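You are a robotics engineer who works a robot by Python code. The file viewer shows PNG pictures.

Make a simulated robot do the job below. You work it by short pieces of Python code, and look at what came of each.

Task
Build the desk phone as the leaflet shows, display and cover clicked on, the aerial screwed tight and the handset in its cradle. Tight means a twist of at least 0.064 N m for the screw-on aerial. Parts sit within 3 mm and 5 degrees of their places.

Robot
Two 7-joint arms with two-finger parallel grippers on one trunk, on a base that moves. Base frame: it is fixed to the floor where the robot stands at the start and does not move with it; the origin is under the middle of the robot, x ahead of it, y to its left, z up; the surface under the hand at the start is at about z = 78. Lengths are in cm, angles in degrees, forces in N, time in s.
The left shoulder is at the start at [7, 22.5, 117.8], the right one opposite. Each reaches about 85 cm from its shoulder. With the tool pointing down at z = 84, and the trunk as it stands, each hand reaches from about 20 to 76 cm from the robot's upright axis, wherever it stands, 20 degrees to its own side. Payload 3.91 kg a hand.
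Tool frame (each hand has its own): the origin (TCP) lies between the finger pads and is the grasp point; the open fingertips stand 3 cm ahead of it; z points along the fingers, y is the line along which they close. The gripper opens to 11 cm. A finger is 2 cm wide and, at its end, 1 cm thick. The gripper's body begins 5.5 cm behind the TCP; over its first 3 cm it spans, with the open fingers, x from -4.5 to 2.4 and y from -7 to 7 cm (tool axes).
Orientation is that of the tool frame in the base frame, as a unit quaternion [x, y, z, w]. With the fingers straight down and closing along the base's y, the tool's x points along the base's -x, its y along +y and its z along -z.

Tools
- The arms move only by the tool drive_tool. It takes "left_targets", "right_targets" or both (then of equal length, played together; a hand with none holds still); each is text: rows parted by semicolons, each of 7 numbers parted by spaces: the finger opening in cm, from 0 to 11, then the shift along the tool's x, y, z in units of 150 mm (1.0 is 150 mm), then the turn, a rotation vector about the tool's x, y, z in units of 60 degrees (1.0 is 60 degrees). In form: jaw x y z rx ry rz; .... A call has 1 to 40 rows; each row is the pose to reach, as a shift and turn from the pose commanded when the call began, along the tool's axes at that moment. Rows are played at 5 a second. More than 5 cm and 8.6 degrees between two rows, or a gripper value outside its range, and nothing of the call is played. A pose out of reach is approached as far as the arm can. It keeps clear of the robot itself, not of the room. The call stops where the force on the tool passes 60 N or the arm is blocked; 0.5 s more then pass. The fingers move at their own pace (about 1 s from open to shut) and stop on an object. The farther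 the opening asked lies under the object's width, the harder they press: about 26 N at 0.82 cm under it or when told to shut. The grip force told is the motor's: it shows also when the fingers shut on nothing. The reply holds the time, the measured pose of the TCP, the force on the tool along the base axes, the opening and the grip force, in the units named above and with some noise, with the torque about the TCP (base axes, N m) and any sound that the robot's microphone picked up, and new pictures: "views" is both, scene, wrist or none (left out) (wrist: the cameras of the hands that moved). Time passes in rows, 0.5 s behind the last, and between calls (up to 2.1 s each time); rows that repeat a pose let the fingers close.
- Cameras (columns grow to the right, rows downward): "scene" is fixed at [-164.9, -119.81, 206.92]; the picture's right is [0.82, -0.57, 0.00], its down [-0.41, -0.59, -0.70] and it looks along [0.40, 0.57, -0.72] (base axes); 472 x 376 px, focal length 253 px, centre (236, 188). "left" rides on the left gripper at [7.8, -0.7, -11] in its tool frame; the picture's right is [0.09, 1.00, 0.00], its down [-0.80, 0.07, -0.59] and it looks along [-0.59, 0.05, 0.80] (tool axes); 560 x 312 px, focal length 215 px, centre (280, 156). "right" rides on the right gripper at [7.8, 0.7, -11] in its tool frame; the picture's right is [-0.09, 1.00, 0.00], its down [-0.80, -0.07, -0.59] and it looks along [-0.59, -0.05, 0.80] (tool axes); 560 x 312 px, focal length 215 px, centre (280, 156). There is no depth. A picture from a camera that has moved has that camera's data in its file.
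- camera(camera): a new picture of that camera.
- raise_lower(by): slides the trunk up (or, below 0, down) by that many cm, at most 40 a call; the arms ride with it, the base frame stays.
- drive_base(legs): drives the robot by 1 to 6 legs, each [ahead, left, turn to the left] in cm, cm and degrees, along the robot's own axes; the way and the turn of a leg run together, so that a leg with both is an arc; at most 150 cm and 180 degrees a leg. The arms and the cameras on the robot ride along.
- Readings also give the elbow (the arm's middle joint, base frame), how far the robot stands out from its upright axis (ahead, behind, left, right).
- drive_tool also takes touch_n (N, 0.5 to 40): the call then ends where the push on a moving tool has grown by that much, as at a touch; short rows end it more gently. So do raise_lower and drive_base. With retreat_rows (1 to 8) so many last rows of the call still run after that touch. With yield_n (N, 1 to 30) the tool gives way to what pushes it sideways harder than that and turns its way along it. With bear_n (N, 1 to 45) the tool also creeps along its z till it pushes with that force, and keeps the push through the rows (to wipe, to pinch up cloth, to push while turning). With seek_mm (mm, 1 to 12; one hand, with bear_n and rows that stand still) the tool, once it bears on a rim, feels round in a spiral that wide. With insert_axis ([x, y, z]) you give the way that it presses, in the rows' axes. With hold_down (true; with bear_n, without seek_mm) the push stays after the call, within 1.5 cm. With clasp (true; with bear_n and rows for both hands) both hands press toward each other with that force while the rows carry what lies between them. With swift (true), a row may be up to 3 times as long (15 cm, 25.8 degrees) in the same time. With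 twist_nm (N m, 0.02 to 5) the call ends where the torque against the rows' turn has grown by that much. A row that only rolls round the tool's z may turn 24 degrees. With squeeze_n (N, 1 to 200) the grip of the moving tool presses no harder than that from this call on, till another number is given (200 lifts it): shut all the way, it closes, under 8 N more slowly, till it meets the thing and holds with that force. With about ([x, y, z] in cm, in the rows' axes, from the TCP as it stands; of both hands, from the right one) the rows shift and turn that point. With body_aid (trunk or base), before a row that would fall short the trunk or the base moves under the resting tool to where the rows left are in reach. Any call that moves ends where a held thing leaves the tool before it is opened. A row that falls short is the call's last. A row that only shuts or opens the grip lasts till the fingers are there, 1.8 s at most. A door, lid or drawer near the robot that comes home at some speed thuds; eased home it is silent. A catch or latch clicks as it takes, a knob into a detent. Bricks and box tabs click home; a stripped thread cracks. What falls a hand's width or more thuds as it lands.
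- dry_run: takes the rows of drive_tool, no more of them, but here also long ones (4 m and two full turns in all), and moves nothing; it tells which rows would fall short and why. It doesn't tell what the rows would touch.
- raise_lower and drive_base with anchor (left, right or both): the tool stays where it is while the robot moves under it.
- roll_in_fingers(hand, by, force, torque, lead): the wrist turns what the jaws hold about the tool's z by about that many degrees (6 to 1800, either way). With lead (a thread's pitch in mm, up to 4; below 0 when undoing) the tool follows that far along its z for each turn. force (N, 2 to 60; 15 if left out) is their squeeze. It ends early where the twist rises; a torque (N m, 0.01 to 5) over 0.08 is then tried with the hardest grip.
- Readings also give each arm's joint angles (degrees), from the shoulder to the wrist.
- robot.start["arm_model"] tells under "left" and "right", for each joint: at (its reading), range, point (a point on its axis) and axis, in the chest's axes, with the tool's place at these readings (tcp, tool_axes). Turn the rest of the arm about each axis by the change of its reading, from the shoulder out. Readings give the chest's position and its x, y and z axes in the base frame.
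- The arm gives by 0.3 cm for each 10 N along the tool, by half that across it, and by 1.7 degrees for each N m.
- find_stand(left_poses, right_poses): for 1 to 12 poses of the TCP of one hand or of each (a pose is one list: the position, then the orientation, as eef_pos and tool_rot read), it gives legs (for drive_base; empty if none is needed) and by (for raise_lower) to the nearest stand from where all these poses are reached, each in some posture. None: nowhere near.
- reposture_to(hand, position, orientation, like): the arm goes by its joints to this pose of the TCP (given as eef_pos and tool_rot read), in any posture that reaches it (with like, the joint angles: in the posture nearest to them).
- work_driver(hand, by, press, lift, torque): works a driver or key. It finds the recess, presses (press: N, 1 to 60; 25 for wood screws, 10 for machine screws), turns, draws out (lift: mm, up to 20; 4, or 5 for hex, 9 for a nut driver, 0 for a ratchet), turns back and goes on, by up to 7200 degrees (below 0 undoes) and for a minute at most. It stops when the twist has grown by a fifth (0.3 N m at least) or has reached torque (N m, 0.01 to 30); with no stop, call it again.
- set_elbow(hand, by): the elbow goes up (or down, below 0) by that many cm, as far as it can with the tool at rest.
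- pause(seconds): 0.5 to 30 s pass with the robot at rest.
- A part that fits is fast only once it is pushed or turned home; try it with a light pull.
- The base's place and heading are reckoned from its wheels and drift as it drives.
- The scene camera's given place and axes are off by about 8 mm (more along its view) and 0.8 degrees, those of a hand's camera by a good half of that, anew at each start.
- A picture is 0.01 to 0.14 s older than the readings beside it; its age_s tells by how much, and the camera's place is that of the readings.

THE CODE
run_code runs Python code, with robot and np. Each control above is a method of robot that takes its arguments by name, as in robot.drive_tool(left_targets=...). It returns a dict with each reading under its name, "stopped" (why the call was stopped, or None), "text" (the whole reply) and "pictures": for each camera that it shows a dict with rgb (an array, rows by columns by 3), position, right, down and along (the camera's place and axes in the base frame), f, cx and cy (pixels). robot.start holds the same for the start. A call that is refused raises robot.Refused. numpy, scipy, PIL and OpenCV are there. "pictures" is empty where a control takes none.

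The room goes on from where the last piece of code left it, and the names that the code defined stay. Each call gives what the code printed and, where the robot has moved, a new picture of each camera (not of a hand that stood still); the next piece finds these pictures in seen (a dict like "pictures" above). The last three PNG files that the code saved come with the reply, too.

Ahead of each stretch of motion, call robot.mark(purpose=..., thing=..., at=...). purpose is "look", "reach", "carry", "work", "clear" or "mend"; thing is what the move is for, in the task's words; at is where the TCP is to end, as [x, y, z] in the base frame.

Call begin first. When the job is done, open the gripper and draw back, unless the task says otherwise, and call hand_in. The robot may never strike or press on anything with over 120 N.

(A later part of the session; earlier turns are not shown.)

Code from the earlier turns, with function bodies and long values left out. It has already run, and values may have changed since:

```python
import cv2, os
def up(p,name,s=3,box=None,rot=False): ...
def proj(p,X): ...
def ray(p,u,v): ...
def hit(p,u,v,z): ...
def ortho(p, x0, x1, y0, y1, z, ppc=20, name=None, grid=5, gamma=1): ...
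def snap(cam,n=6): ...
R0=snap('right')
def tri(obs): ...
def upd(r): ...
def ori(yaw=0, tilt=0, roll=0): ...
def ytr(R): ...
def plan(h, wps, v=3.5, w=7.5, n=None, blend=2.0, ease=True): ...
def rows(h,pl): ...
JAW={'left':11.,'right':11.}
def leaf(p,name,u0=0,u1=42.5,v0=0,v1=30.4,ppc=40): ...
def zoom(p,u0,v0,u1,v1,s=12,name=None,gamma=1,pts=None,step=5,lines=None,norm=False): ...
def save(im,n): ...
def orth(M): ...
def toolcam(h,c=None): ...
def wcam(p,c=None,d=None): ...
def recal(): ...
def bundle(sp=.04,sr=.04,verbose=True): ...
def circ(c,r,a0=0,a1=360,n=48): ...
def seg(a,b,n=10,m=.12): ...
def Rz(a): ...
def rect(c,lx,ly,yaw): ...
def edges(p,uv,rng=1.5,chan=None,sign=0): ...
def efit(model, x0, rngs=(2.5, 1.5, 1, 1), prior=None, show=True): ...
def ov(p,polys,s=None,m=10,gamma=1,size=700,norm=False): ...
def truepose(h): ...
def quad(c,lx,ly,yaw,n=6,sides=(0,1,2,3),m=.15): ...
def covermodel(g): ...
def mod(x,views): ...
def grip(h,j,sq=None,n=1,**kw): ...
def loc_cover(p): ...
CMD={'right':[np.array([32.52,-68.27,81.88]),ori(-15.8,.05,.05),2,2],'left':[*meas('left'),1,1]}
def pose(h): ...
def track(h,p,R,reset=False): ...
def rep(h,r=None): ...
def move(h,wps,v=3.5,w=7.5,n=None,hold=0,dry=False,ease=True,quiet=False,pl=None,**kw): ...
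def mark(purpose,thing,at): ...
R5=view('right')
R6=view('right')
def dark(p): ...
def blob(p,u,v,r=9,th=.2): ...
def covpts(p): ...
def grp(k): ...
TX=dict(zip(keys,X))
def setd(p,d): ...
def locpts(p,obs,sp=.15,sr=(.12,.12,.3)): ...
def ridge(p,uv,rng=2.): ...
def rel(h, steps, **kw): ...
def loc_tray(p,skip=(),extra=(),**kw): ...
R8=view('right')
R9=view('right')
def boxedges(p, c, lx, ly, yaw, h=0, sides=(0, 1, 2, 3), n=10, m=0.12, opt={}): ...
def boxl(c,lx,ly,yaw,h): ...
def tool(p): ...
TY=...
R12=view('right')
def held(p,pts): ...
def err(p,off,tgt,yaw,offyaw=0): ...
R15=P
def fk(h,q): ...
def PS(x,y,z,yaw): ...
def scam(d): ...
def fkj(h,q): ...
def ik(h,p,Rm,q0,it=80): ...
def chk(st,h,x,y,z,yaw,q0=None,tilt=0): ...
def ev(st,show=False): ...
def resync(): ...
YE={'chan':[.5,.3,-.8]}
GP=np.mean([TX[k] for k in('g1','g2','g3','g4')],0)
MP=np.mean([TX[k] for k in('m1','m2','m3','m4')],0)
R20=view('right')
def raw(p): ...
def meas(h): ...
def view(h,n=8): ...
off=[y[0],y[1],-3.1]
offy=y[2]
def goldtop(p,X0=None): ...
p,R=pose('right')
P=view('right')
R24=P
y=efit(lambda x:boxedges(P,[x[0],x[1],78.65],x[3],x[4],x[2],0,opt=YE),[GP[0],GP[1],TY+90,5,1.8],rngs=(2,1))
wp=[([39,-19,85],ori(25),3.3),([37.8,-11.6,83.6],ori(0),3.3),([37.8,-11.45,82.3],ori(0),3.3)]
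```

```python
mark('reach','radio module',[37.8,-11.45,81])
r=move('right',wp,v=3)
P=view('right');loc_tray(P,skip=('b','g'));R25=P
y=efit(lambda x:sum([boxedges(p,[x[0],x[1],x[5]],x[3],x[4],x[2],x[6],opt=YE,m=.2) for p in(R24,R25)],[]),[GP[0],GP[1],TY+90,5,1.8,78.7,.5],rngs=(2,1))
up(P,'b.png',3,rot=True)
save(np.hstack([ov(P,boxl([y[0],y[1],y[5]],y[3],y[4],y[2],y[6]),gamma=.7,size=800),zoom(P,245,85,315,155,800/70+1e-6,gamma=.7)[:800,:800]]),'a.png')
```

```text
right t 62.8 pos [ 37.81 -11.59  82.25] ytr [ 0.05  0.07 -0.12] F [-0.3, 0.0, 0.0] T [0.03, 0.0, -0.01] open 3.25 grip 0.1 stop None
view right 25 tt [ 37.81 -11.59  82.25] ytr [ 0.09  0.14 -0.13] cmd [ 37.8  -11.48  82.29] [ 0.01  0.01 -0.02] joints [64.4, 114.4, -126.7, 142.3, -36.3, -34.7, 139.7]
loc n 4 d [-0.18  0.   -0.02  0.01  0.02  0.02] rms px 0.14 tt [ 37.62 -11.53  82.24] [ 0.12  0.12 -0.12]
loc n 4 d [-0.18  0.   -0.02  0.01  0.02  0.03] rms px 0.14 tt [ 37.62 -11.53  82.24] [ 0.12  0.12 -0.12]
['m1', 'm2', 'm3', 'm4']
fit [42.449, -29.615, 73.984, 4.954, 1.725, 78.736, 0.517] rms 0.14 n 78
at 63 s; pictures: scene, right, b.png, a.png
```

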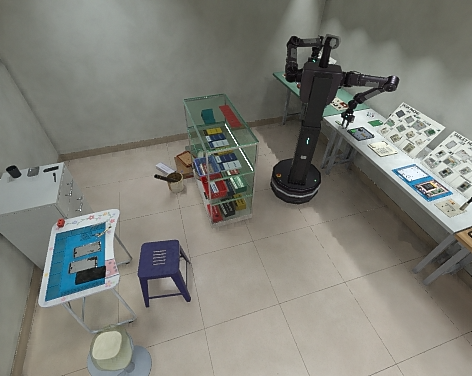

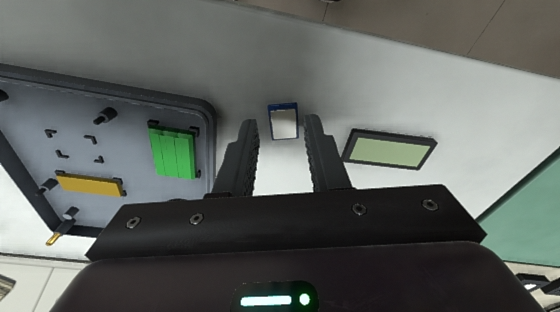

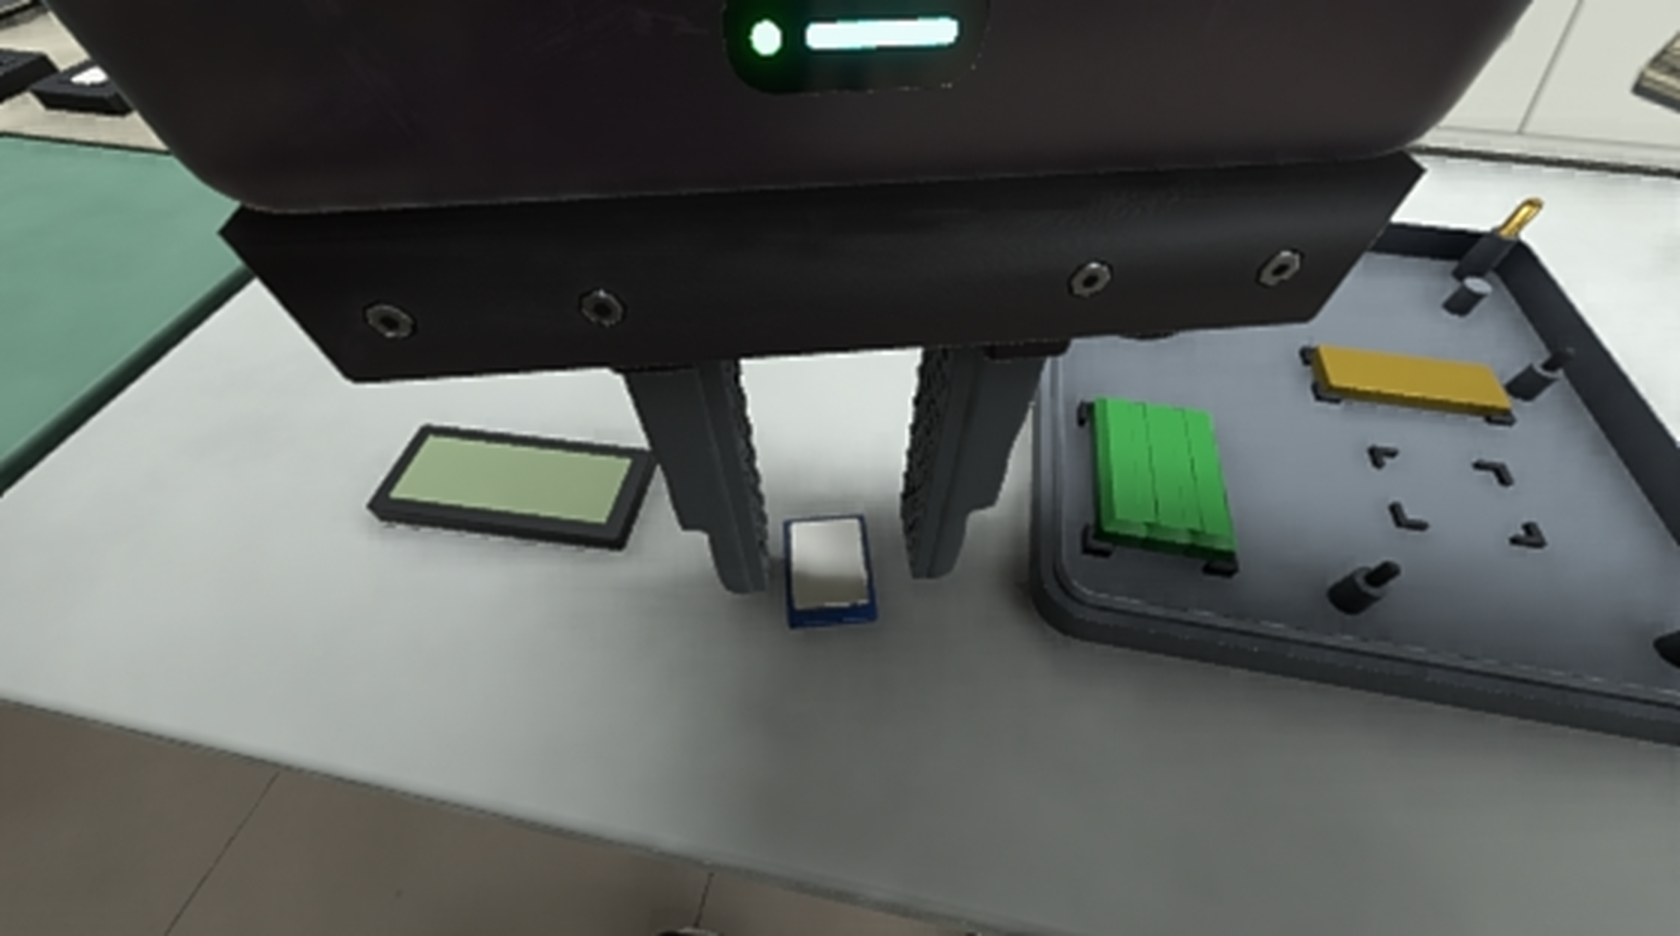

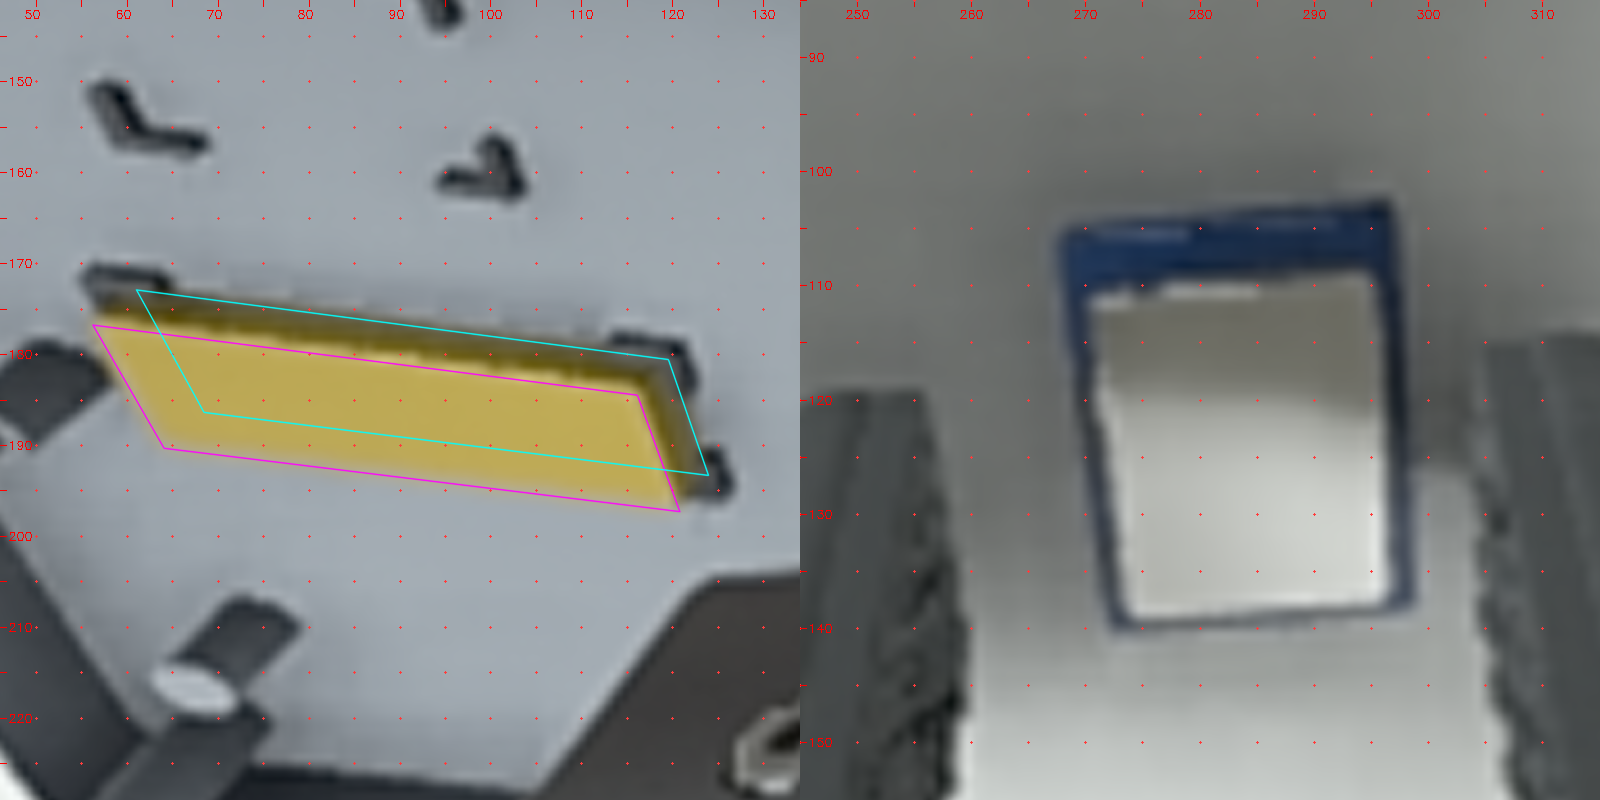

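```python
def modm(x):
    c=[x[0],x[1],x[5]]
    return boxedges(R25,c,x[3],x[4],x[2],x[6])+boxedges(R24,c,x[3],x[4],x[2],x[6],sides=(1,2))+boxedges(R0,c,x[3],x[4],x[2],x[6],sides=(0,1,2))+boxedges(R15,c,x[3],x[4],x[2],x[6],sides=(2,))
y=efit(modm,[37.8,-11.3,0,3,2.2,78.2,.35],rngs=(2,1.2,1))
save(np.hstack([ov(p,boxl([y[0],y[1],y[5]],y[3],y[4],y[2],y[6]),gamma=.7,size=500,m=5) for p in(R25,R24,R0)]),'a.png');MOD=y
```

```text
fit [37.877, -11.25, 0.049, 3.1, 2.07, 77.907, 0.156] rms 0.27 n 92
at 63 s; pictures: a.png
```

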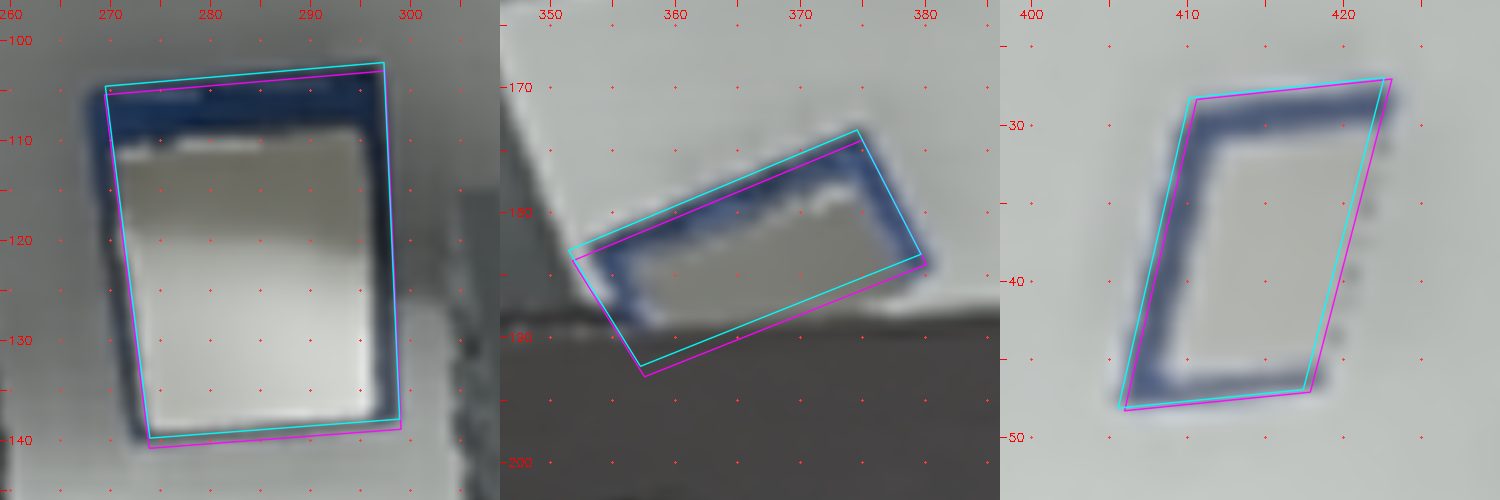

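```python
DK={'sign':-1};BRT={'sign':1}
def modm(x):
    c=[x[0],x[1],x[5]]
    return boxedges(R25,c,x[3],x[4],x[2],x[6],opt=DK)+boxedges(R24,c,x[3],x[4],x[2],x[6],sides=(0,1,2),opt=DK,m=.3)+boxedges(R0,c,x[3],x[4],x[2],x[6],sides=(0,1,2),opt=DK)
y=efit(modm,[37.8,-11.3,0,3,2.2,78.15,.35],rngs=(2,1.2,1))
save(np.hstack([ov(p,boxl([y[0],y[1],y[5]],y[3],y[4],y[2],y[6]),gamma=.7,size=500,m=5) for p in(R25,R24,R0)]),'a.png');MOD=y
# table front edge height
def tedge(x):
    a=np.array([x[0],-15,x[2]]);d=Rz(x[1]).apply([0,1,0])
    return [(R25,seg(a-d*0,a+d*18,20)),(R24,seg(a-d*12,a+d*3,20)),(R15,seg(a-d*10,a+d*10,20)),(R0,seg(a+d*14,a+d*24,10))]
efit(tedge,[30,-16,77.85],rngs=(3,2,1))
```

```text
fit [37.802, -11.324, -0.227, 3.051, 2.2, 78.069, 0.178] rms 0.32 n 96
fit [29.876, -16.008, 78.023] rms 0.32 n 62
at 63 s; pictures: a.png
```

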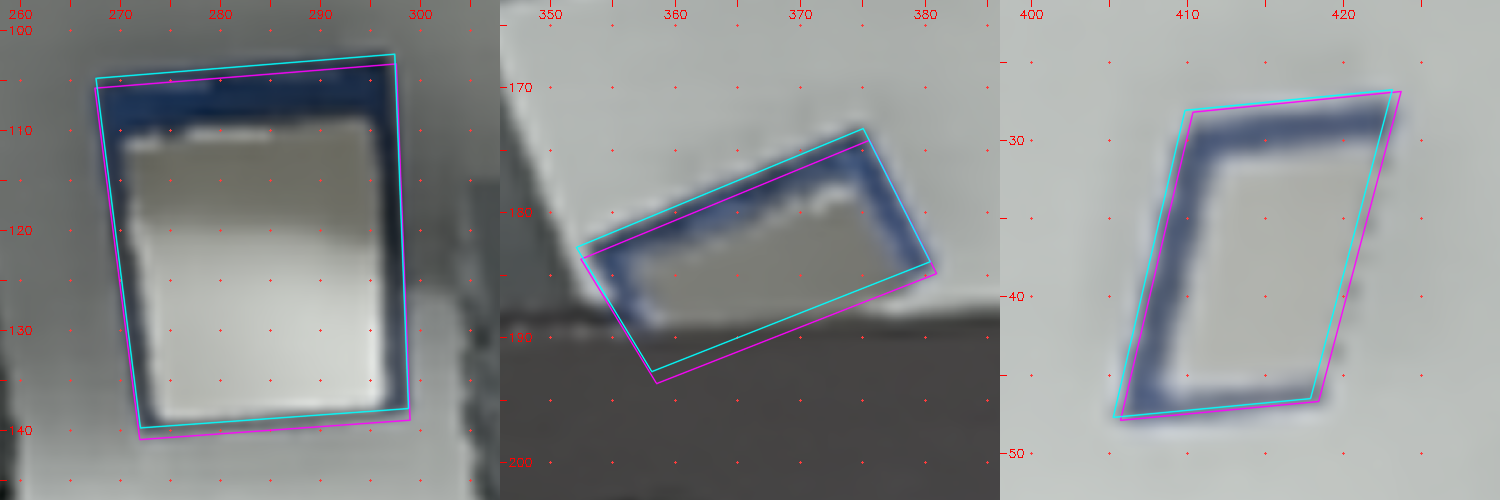

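```python
e=np.array([37.77,-11.325])-R25['tt'][:2];print(e)
p,R=pose('right');q=p+[e[0]*.8,e[1]*.8,0]
pl=plan('right',[(q-[0,0,.6],Rz(-.2)*R,None),(q-[0,0,1.7],None,None)],v=.22);pl.append((pl[-1][0]+[0,0,.08],pl[-1][1],pl[-1][2]))
r=move('right',None,pl=pl,touch_n=4,retreat_rows=1)
P=view('right');loc_tray(P,skip=('b','g'));R26=P
y=efit(lambda x:boxedges(P,[x[0],x[1],78.15],x[3],x[4],x[2],.25,opt=DK),[37.78,-11.33,0,3,2.2],rngs=(2,1.2,1));print(y[:2]-P['tt'][:2])
save(ov(P,boxl([y[0],y[1],78.15],y[3],y[4],y[2],.25),gamma=.7,size=700,m=15),'a.png')
```

```text
[0.15 0.21]
right t 65.5 pos [ 37.8 -11.3  81.1] ytr [ 0.06  0.03 -0.1 ] F [-0.2, 0.5, 0.2] T [0.03, 0.0, 0.02] open 3.25 grip 0.2 stop None
   >> a touch in row 9; it went on from row 11
view right 26 tt [ 37.8 -11.3  81.1] ytr [ 0.11  0.05 -0.08] cmd [ 37.9  -11.31  80.74] [-0.15  0.01 -0.03] joints [60.2, 110.0, -125.3, 140.4, -32.2, -35.1, 140.6]
loc n 4 d [-0.09  0.05 -0.03  0.02  0.02  0.07] rms px 0.15 tt [ 37.71 -11.31  81.08] [ 0.17  0.04 -0.07]
loc n 4 d [-0.09  0.05 -0.03  0.02  0.02  0.08] rms px 0.15 tt [ 37.71 -11.31  81.07] [ 0.18  0.03 -0.06]
['m1', 'm2', 'm3', 'm4']
fit [37.758, -11.316, 0.005, 3.015, 2.189] rms 0.15 n 40
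[ 0.05 -0.  ]
at 65 s; pictures: scene, right, a.png
```

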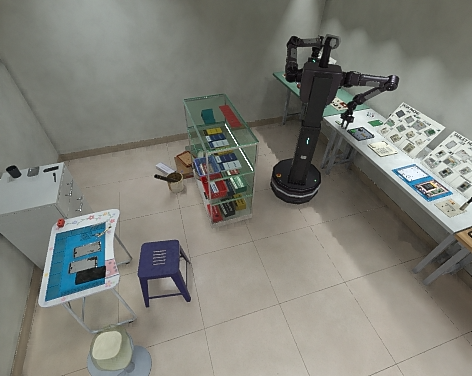

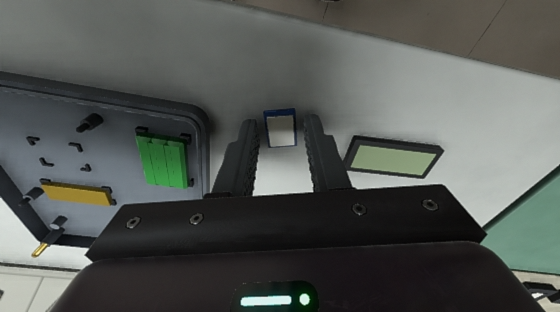

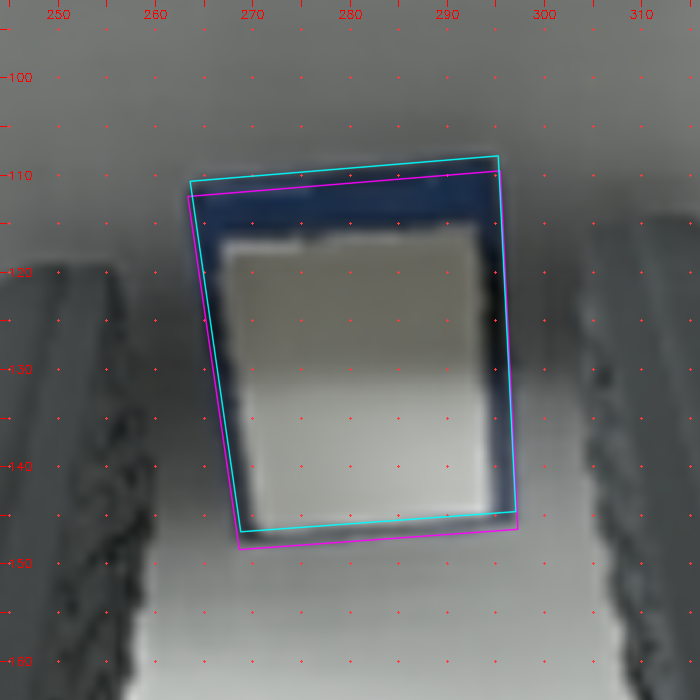

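```python
CMD['right'][0]=np.array([37.8,-11.3,81.08]);CMD['right'][2]=1
p,R=pose('right')
r=move('right',None,pl=[(p-[0,0,.04],R,0)],hold=5,squeeze_n=12)
print(r['text'])
P=view('right');T=tool(P)
y=efit(lambda x:boxedges(T,[x[0],x[1],-2.88],x[3],2.2,x[2],.25,opt=DK,sides=(0,2)),[0.05,0,0,3],rngs=(2,1),prior=[1,.01,3,1])
save(ov(T,boxl([y[0],y[1],-2.88],y[3],2.2,y[2],.25),gamma=.7,size=700,m=15),'a.png')
```

```text
right t 67.7 pos [ 37.82 -11.28  81.11] ytr [ 0.04  0.01 -0.08] F [-0.1, -0.1, 0.2] T [0.01, 0.02, 0.0] open 2.14 grip 13.3 stop None
   >> left_mean force: [-0.03, 0.22, 0.02] | right_mean force: [0.07, -0.05, 0.01]
t: 67.7
left_eef_pos: [42.3, 42.55, 112.95]
left_tool_rot: [-0.367, 0.93, 0.0, -0.001]
left_force: [-0.3, 1.0, -1.2]
left_mean force: [-0.03, 0.22, 0.02]
left_ft_torque: [-0.02, 0.0, 0.01]
left_opening: 10.98
left_grip_force: 0.0
left_joint angles: [122.9, 8.2, -111.2, 75.5, -83.7, 35.3, 153.1]
left_elbow: [13.03, 44.82, 139.53]
right_eef_pos: [37.63, -11.48, 81.1]
right_tool_rot: [0.004, 1.0, -0.001, 0.0]
right_force: [-0.1, -0.1, 0.2]
right_mean force: [0.07, -0.05, 0.01]
right_ft_torque: [0.01, 0.02, 0.0]
right_opening: 2.14
right_grip_force: 13.3
right_joint angles: [60.1, 109.9, -125.1, 140.4, -32.4, -35.0, 140.9]
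right_elbow: [40.18, -33.82, 127.22]
right joints allow a turn about the tool's z of: [30.0, -310.0]
trunk travel left (down, up): [-73.4, 20.6]
robot x, y, heading: [6.31, 4.27, 42.9]
stands out: [57.8, 26.5, 32.2, 58.9]
chest position: [6.45, 4.45, 123.97]
chest axes: [[0.7297, 0.6837, -0.0028], [-0.6837, 0.7297, 0.0017], [0.0033, 0.0007, 1.0]]
view right 27 tt [ 37.82 -11.28  81.11] ytr [ 0.07  0.02 -0.05] cmd [ 37.81 -11.29  81.08] [-0.12  0.01 -0.04] joints [60.1, 109.9, -125.1, 140.4, -32.4, -35.0, 140.9]
fit [-0.001, -0.0, -0.001, 2.994] rms 0.14 n 24
at 68 s; pictures: scene, right, a.png
```

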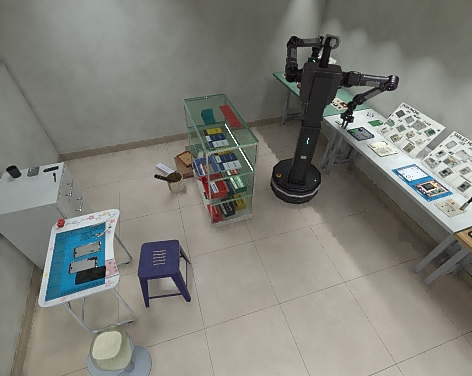

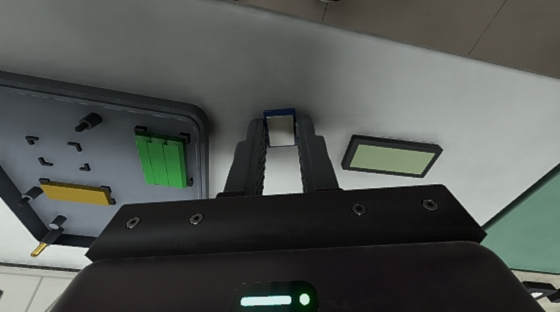

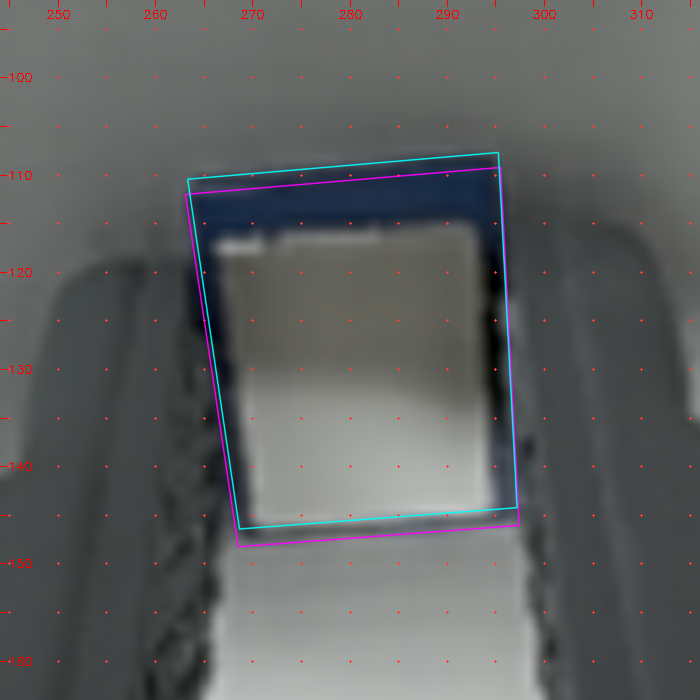

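```python
def cyl(p,c,r,z0,z1,parts='bst',n=8):
    d=p['position'][:2]-np.array(c[:2]);a=np.degrees(np.arctan2(d[1],d[0]));w=np.degrees(np.arccos(min(r/np.linalg.norm(d),.99)));o=[]
    if 'b' in parts:o.append(circ([c[0],c[1],z0],r,a-w*.85,a+w*.85,n))
    if 't' in parts:o.append(circ([c[0],c[1],z1],r,a-w*.7,a+w*.7,n))
    if 'f' in parts:o.append(circ([c[0],c[1],z1],r,a+w,a+360-w,n))
    if 's' in parts:
        for s_ in(-1,1):
            q=np.array(c[:2])+r*np.array([np.cos(np.radians(a+s_*w)),np.sin(np.radians(a+s_*w))]);o.append(seg([*q,z0],[*q,z1],4,.1))
    return o
def fingermask(p,heldpoly=None):
    T=toolcam(p['hand']);m=np.zeros((312,560),np.uint8);o=p['open']/2
    for s_ in(-1,1):
        for (y1,z0,z1) in((1.25,.4,3.05),(2.0,-5.5,.6)):
            pts=np.array([[x,s_*(o+y),z] for x in(-1.1,1.1) for y in(0,y1) for z in(z0,z1)])
            cv2.fillConvexPoly(m,cv2.convexHull(proj(T,pts).astype(np.int32)),1)
    cv2.fillPoly(m,[np.array([[115,200],[450,180],[492,232],[560,312],[40,312],[80,252]])],1)
    if heldpoly is not None: cv2.fillConvexPoly(m,cv2.convexHull(proj(tool(p),heldpoly).astype(np.int32)),1)
    return cv2.dilate(m,np.ones((5,5),np.uint8))
def visible(p,L,mask):
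    if ((L-p['position'])@p['along']).min()<2: return False
    uv=proj(p,L)
    if uv[:,0].min()<3 or uv[:,0].max()>556 or uv[:,1].min()<3 or uv[:,1].max()>305: return False
    return not mask[uv[:,1].astype(int),uv[:,0].astype(int)].any()
TV=[R5,R6,R8,R9,R12,R15,R20,R24,R25]
for p in TV:p['mask']=fingermask(p,circ([0,0,-3.5],2.1) if p in[R5][:0] or p is R5 or p is R6 or p is R8 else None)
ZF=78.17
CY={}
def fitcyl(name,c,r,z0,z1,parts,fixz0=True):
    vs=[p for p in TV if all(visible(p,L,p['mask']) for L in cyl(p,c,r,z0,z1,parts)) and np.linalg.norm(p['position'][:2]-c[:2])>6]
    print(name,[p['id'] for p in vs],end=' ')
    x=efit(lambda x:[(p,L) for p in vs for L in cyl(p,x[:2],x[2],x[3],x[4],parts)],[c[0],c[1],r,z0,z1],rngs=(1.5,1,1),prior=[1,1,1,.05,.3]);CY[name]=x;return vs
pn=tri([(R5,346.5,24),(R20,371.8,140.7),(R24,560-641/3,312-627/3)]);pr=tri([(R6,118.3,111.7),(R20,274.3,68.3),(R24,228.4,51.5)]);print(pn,pr)
for k in('postFR','postNR','postFL'): fitcyl(k,TX[k],.42,ZF,79.13,'bst')
fitcyl('postN',pn[0],.4,ZF,79.13,'bst');fitcyl('postR',pr[0],.4,ZF,79.13,'bst')
fitcyl('pinN',CY['postN'],.2,79.13,pn[0][2],'bs');fitcyl('pinR',CY['postR'],.2,79.13,pr[0][2],'bs')
fitcyl('boss',TX['stud'],.45,ZF,80,'bst');fitcyl('stud',TX['stud'],.28,CY['boss'][4],81.03,'sf')
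def cl(k):
    x=CY[k];return [circ([x[0],x[1],x[3]],x[2]),(circ([x[0],x[1],x[4]],x[2]),1)]
save(np.vstack([np.hstack([ov(p,cl(a)+cl(b),size=380,m=4,gamma=.7) for p in ps]) for a,b,ps in[('postN','pinN',(R12,R20,R24,R25)),('postR','pinR',(R6,R9,R20,R25)),('boss','stud',(R6,R9,R20,R25))]]),'a.png')
```

```text
(array([ 35.73, -23.99,  79.6 ]), [array([0.2, 0.5]), array([ 0.1, -0.7]), array([0.4, 0.4])]) (array([ 41.92, -33.26,  79.79]), [array([-0., -0.]), array([-0.1,  0.1]), array([ 0., -0.])])
postFR [6, 8, 9, 15, 20, 24, 25] fit [45.814, -33.893, 0.388, 78.156, 79.154] rms 0.27 n 166
postNR [20] fit [33.727, -30.944, 0.396, 78.168, 79.22] rms 0.17 n 27
postFL [9, 12] fit [47.677, -27.416, 0.395, 78.137, 79.157] rms 0.21 n 50
postN [15, 20, 24, 25] fit [35.711, -23.983, 0.395, 78.133, 79.155] rms 0.2 n 98
postR [6, 8, 9, 15, 25] fit [41.912, -33.299, 0.395, 78.151, 79.17] rms 0.22 n 123
pinN [15, 20, 24, 25] fit [35.712, -23.981, 0.181, 79.162, 79.599] rms 0.1 n 69
pinR [6, 8, 9, 15, 25] fit [41.909, -33.296, 0.183, 79.19, 79.793] rms 0.15 n 84
boss [6, 8, 15, 20, 24, 25] fit [47.464, -35.412, 0.444, 78.173, 79.995] rms 0.25 n 142
stud [6, 15, 20, 24, 25] fit [47.463, -35.417, 0.286, 79.995, 81.022] rms 0.36 n 72
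at 68 s; pictures: a.png
```

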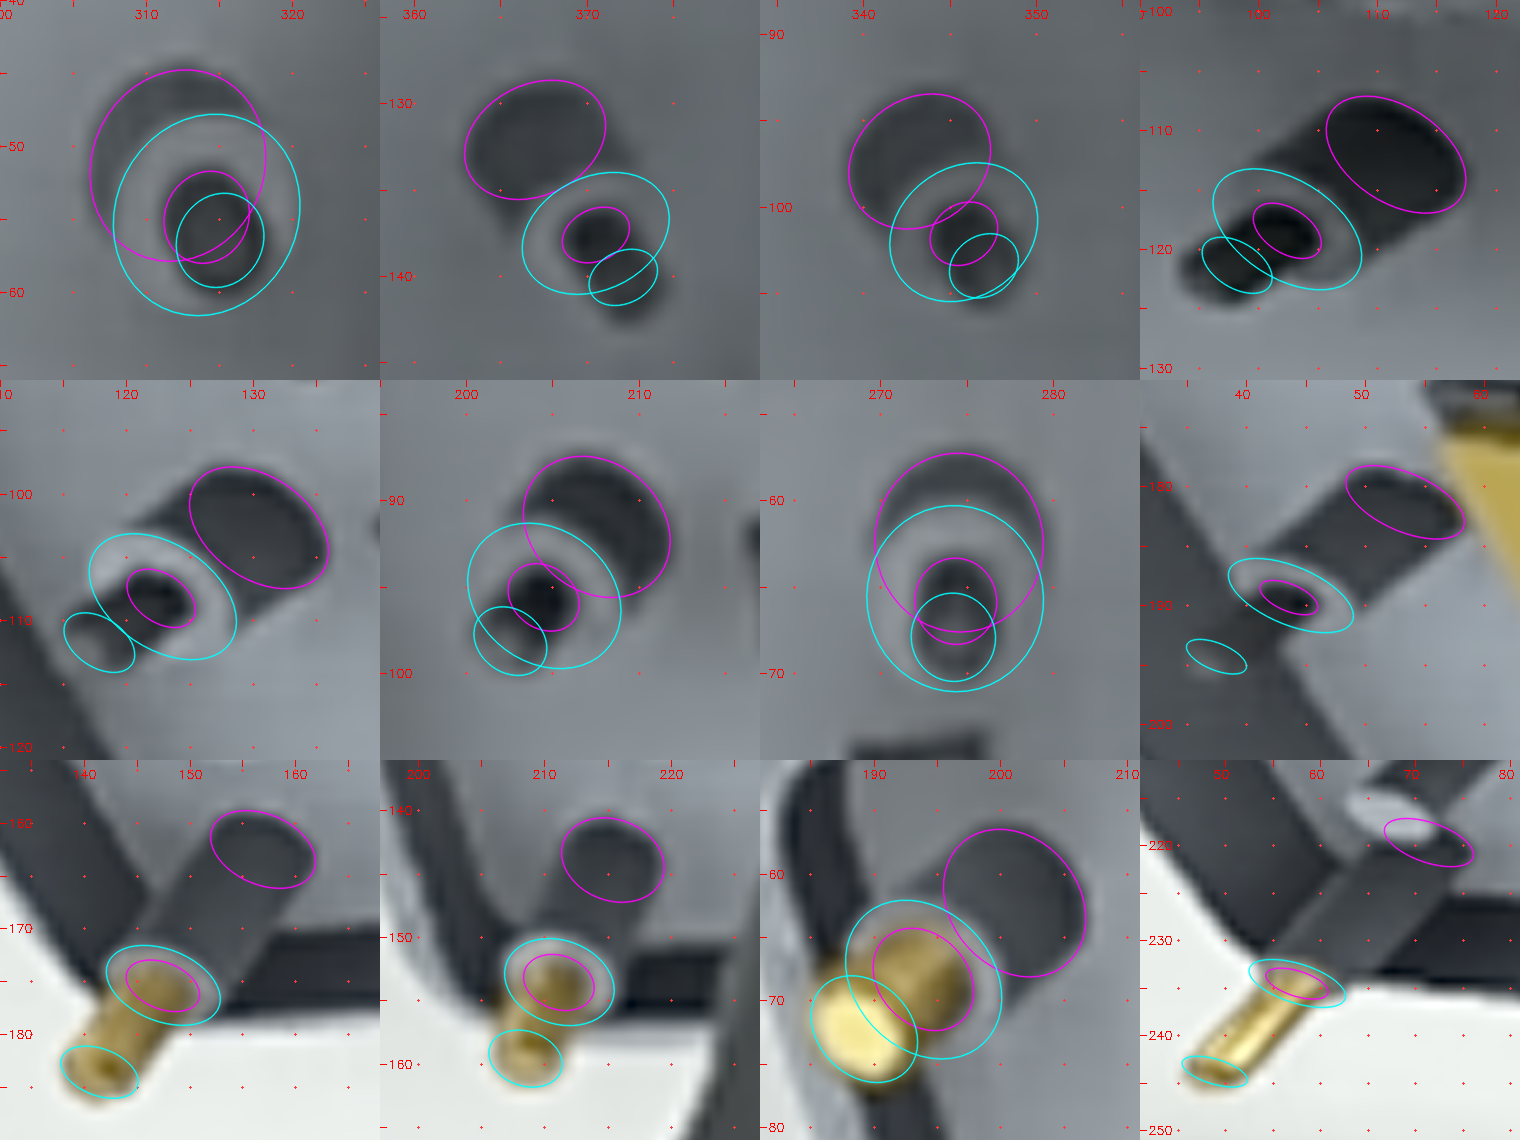

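```python
ZF=78.15;ZTAB=77.9
for k in CY:
    if k.startswith('post'):CY[k][2:]=[.395,ZF,79.16]
    if k.startswith('pin'):CY[k][2:]=[.182,79.16,79.8]
RT=Rz(TY)
def tf(X): return RT.inv().apply(np.array(X)-[42,-26.5,0])
def tw(X): return RT.apply(X)+[42,-26.5,0]
print('outer right',tf(hit(R20,300,29,ZTAB)),'inner near',tf(hit(R20,392,100,ZF)),'inner far',tf(hit(R5,360,162,ZF)),'inner left',tf(hit(R5,420,50,ZF)),'outer near',tf(hit(R25,560-1400/3,312-697/3,ZTAB)),'inner right',tf(hit(R6,100,84,ZF)))
for k in CY: print(k,tf([*CY[k][:2],0]))
zoom(R25,0,50,230,250,6.5,'a.png',gamma=.6)
```

```text
outer right [-0.35 -8.71 77.9 ] inner near [-8.45 -2.52 78.15] inner far [ 8.7   4.14 78.15] inner left [-3.94  7.88 78.15] outer near [-8.93 -0.06 77.9 ] inner right [ 0.18 -8.06 78.15]
postFR [ 5.7  -6.06  0.  ]
postNR [-6.73 -6.55  0.  ]
postFL [5.71 0.68 0.  ]
postN [-6.74  0.69  0.  ]
postR [ 1.79 -6.56  0.  ]
pinN [-6.74  0.69  0.  ]
pinR [ 1.79 -6.56  0.  ]
boss [ 7.71 -7.06  0.  ]
stud [ 7.71 -7.07  0.  ]
at 68 s; pictures: a.png
```

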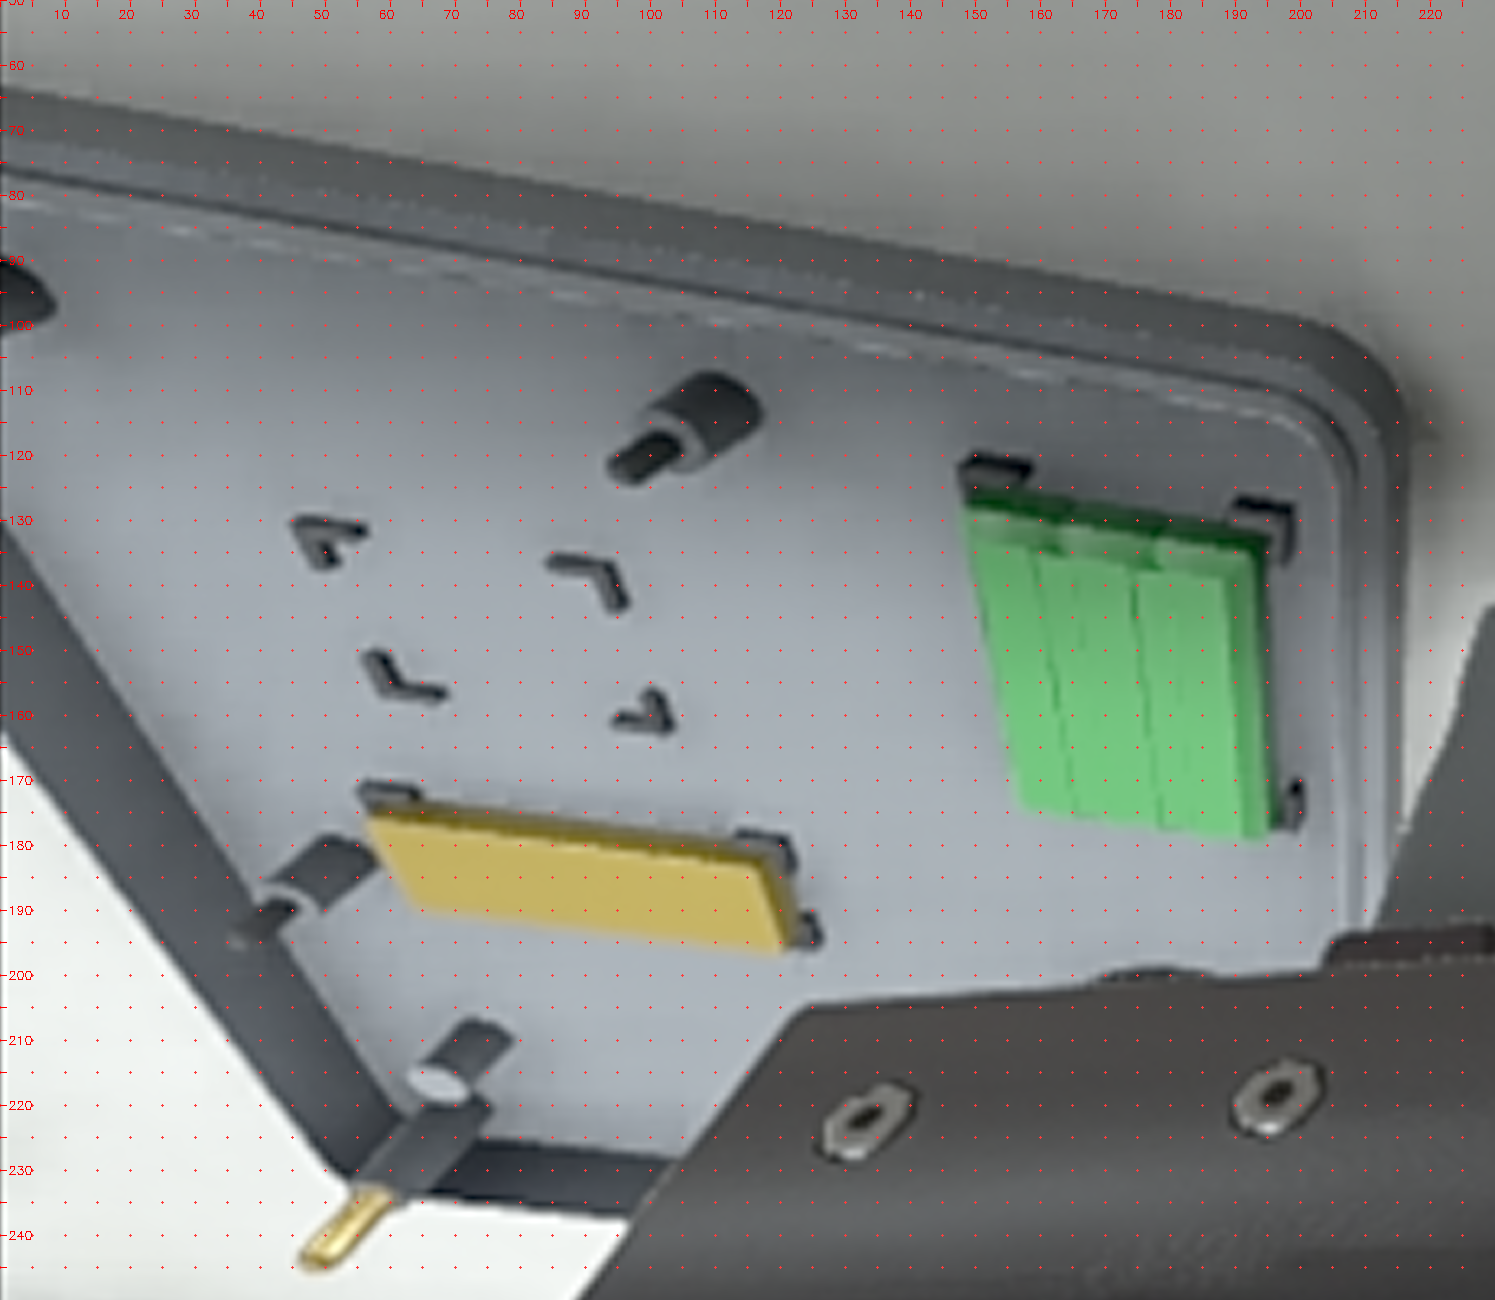

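```python
def camd(p,d):
    q=wcam(p,d=np.array(d));q['rgb']=p['rgb'];return q
def loc_edges(p,lines,d0=None,rngs=(3,2,1,1),prior=(.2,.2,.15,.1,.1,.3)):
    d0=p['d'] if d0 is None else d0
    def m(d):
        q=camd(p,d);return [(q,)+(L if isinstance(L,tuple) else (L,)) for L in lines]
    d=efit(m,d0,rngs=rngs,prior=np.array(prior)*.5);setd(p,d);print('  tt',p['tt'],ytr(p['Rt']))
def loc_cyl(p,names,heldpoly=None,extra=(),**kw):
    mask=fingermask(p,heldpoly);L=[];used=[]
    for k in names:
        x=CY[k];ls=[l for l in cyl(p,x[:2],x[2],x[3],x[4],'bs' if k.startswith('pin') else 'sf' if k=='stud' else 'bst') if visible(p,l,mask)]
        if np.linalg.norm(p['position'][:2]-x[:2])<4: ls=[l for l in ls if len(l)>4]
        L+=ls
        if ls:used.append(k)
    print(used);loc_edges(p,L+list(extra),**kw);return L
p,R=pose('right');off=[0,0,-3.15]
wp=[(p+[0,0,2],None,None),([38.2,-14,84.5],ori(10),None),([38.5,-26,85],ori(64),None),([MP[0]+.08,MP[1]+.03,83.6],ori(TY+90-.1),None),([MP[0]+.08,MP[1]+.03,82.1],None,None)]
mark('carry','radio module',[MP[0],MP[1],81.3])
r=move('right',wp,v=2.2)
P=view('right');R28=P;L=loc_cyl(P,list(CY),rect([0,0,-3.2],3.2,2.4,0));T=tool(P)
y=efit(lambda x:boxedges(T,[x[0],x[1],-2.88],x[3],2.2,x[2],.25,opt=DK,sides=(0,2)),[0.0,0,0,3],rngs=(1.5,1),prior=[1,.01,3,1])
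e,dy,zb=err(P,off,MP,TY+90)
save(np.hstack([ov(P,L,gamma=.7),ov(P,[held(P,rect(off,3,2.2,0)),(rect([MP[0],MP[1],78.38],2.36,3.16,TY),1)],gamma=.6,m=20)]),'a.png')
```

```text
right t 70.6 pos [ 38.45 -28.38  82.08] ytr [74.04 -0.14 -0.12] F [0.5, 0.3, 0.3] T [0.0, -0.03, -0.02] open 2.14 grip 12.6 stop None
view right 28 tt [ 38.45 -28.38  82.08] ytr [74.04 -0.14 -0.06] cmd [ 38.46 -28.45  82.09] [73.93 -0.02 -0.02] joints [40.9, 129.7, -125.7, 127.8, -11.1, -8.4, 38.9]
['postFR', 'postNR', 'postFL', 'postR', 'pinR', 'boss', 'stud']
fit [-0.054, -0.11, -0.027, 0.02, -0.035, -0.006] rms 0.24 n 153
  tt [ 38.37 -28.53  82.1 ] [74.04 -0.11 -0.08]
fit [-0.019, 0.0, -0.178, 2.994] rms 0.14 n 23
err [0.   0.02] dyaw -0.03 bottom z 78.95
at 71 s; pictures: scene, right, a.png
```

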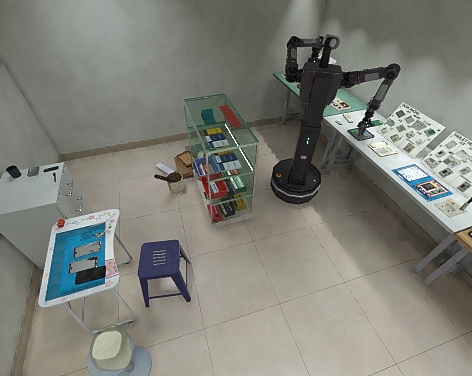

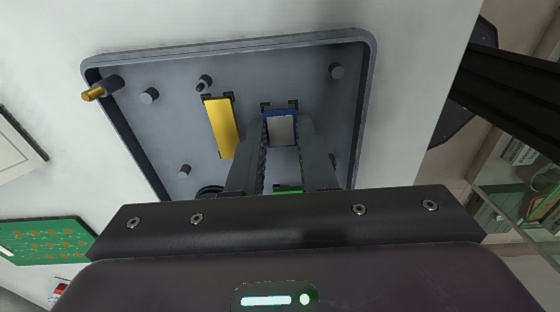

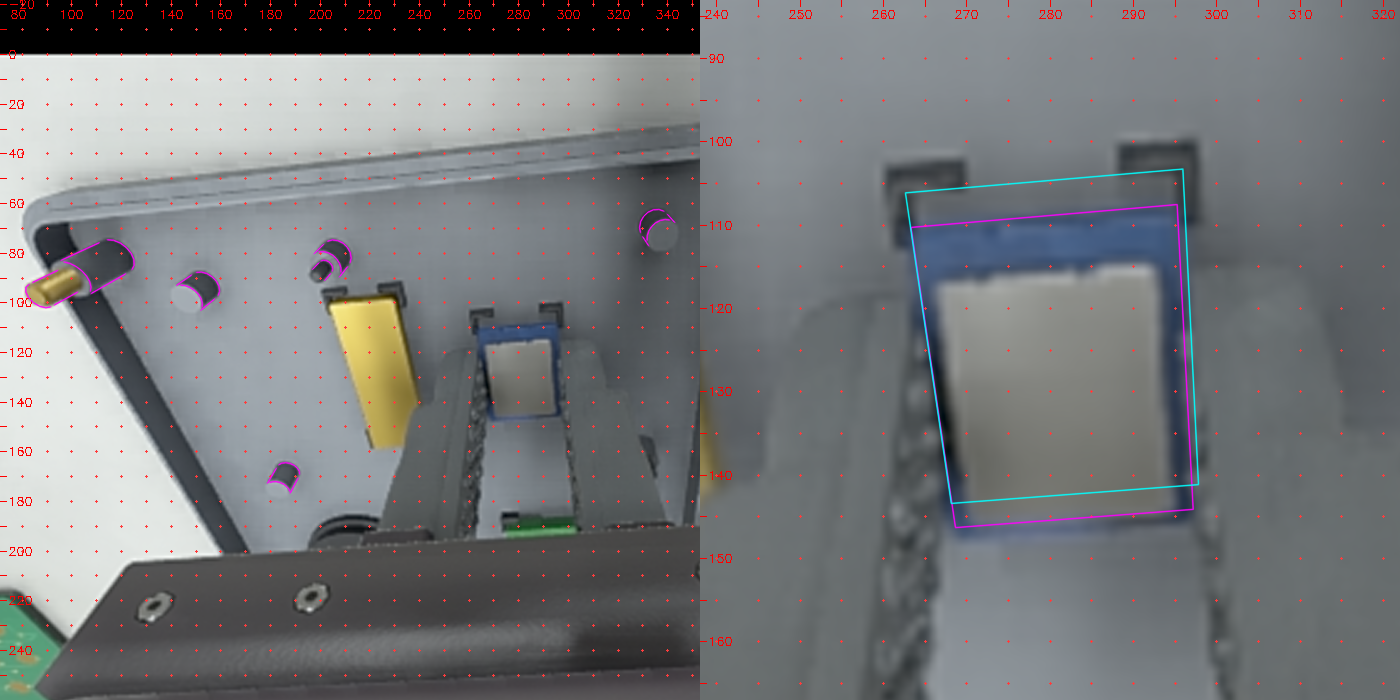

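```python
r=rel('right',[(0,.03,-.15),(0,.03,-1.1)],v=.2,touch_n=4)
P=view('right');R29=P;L=loc_cyl(P,list(CY),rect([0,0,-3.2],3.2,2.4,0));T=tool(P)
y=efit(lambda x:boxedges(T,[x[0],x[1],-2.88],x[3],2.2,x[2],.25,opt=DK,sides=(0,2)),[0.0,0,0,3],rngs=(1.5,1),prior=[1,.01,3,1])
e,dy,zb=err(P,off,MP,TY+90)
save(ov(P,[(rect([MP[0],MP[1],78.38],2.36,3.16,TY),1)],gamma=.6,m=20),'a.png')
```

```text
right t 72.2 pos [ 38.49 -28.45  81.56] ytr [73.89 -0.16 -0.14] F [-1.1, -0.9, 0.1] T [0.02, 0.02, -0.01] open 2.14 grip 13.2 stop stopped in row 6 (right hand): the force on the tool changed by as much as was asked; the commanded pose now lies on the row's line, as far along as the tool got
   >> stopped in row 6 (right hand): the force on the tool changed by as much as was asked; the commanded pose now lies on the row's line, as far along as the tool got
view right 29 tt [ 38.49 -28.45  81.56] ytr [73.89 -0.17 -0.1 ] cmd [ 38.49 -28.45  81.56] [73.91 -0.09 -0.08] joints [41.4, 128.5, -126.5, 126.9, -10.5, -8.7, 39.1]
['postFR', 'postNR', 'postFL', 'postR', 'pinR', 'boss', 'stud']
fit [0.003, -0.095, -0.006, 0.029, -0.05, 0.052] rms 0.23 n 154
  tt [ 38.43 -28.54  81.57] [73.94 -0.13 -0.14]
fit [-0.001, 0.0, -0.006, 3.022] rms 0.23 n 24
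err [-0.05  0.03] dyaw 0.07 bottom z 78.42
at 72 s; pictures: scene, right, a.png
```

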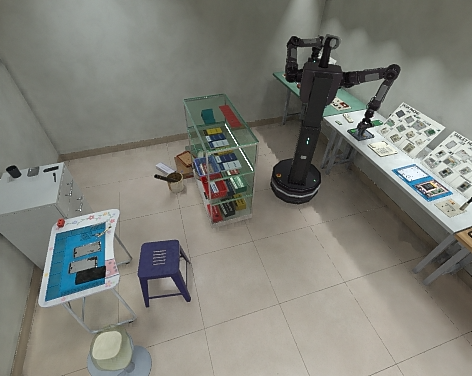

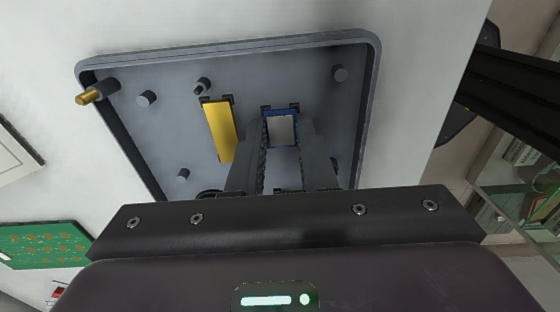

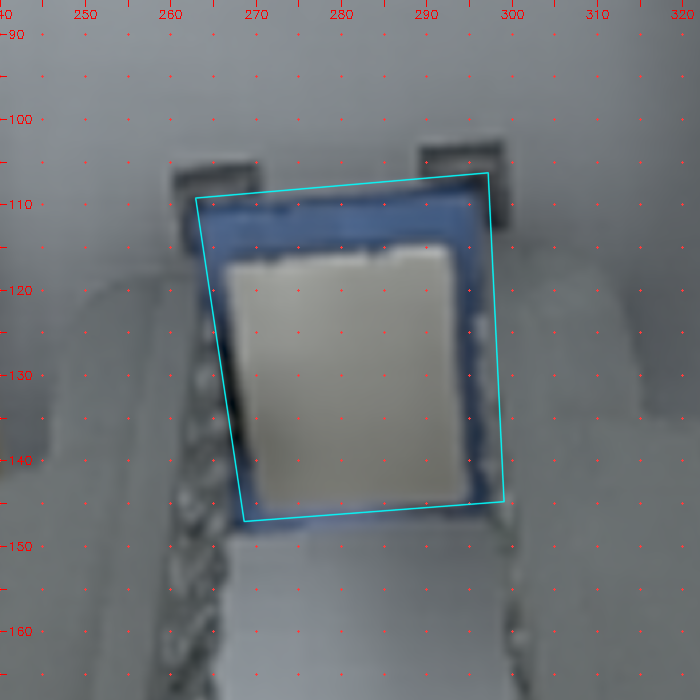

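```python
p,R=pose('right');q=p+[-.07,.04,0];j=JAW['right']
r=move('right',None,pl=[(q+[0,0,.03],R,j)]+[(q-[0,0,z],R,j) for z in(0,.1,.2,.3,.4,.5)],touch_n=4)
P=view('right');R30=P;L=loc_cyl(P,list(CY),rect([0,0,-3.2],3.2,2.4,0));T=tool(P)
e,dy,zb=err(P,off,MP,TY+90)
save(ov(P,[(rect([MP[0],MP[1],78.38],2.36,3.16,TY),1)],gamma=.6,m=20),'a.png')
```

```text
right t 74.0 pos [ 38.54 -28.34  81.4 ] ytr [73.92 -0.12 -0.16] F [-0.4, 0.2, 0.5] T [-0.01, 0.02, 0.02] open 2.14 grip 12.7 stop stopped in row 6 (right hand): the force on the tool changed by as much as was asked; the commanded pose now lies on the row's line, as far along as the tool got
   >> stopped in row 6 (right hand): the force on the tool changed by as much as was asked; the commanded pose now lies on the row's line, as far along as the tool got
view right 30 tt [ 38.54 -28.34  81.4 ] ytr [73.96 -0.09 -0.14] cmd [ 38.54 -28.34  81.4 ] [73.92 -0.1  -0.12] joints [41.6, 128.1, -126.7, 126.8, -10.3, -8.9, 39.2]
['postFR', 'postNR', 'postFL', 'postR', 'pinR', 'boss', 'stud']
fit [-0.139, -0.202, -0.075, 0.015, -0.018, 0.089] rms 0.26 n 153
  tt [ 38.4  -28.57  81.38] [74.05 -0.07 -0.15]
err [-0.02  0.06] dyaw -0.04 bottom z 78.23
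at 74 s; pictures: scene, a.png
```

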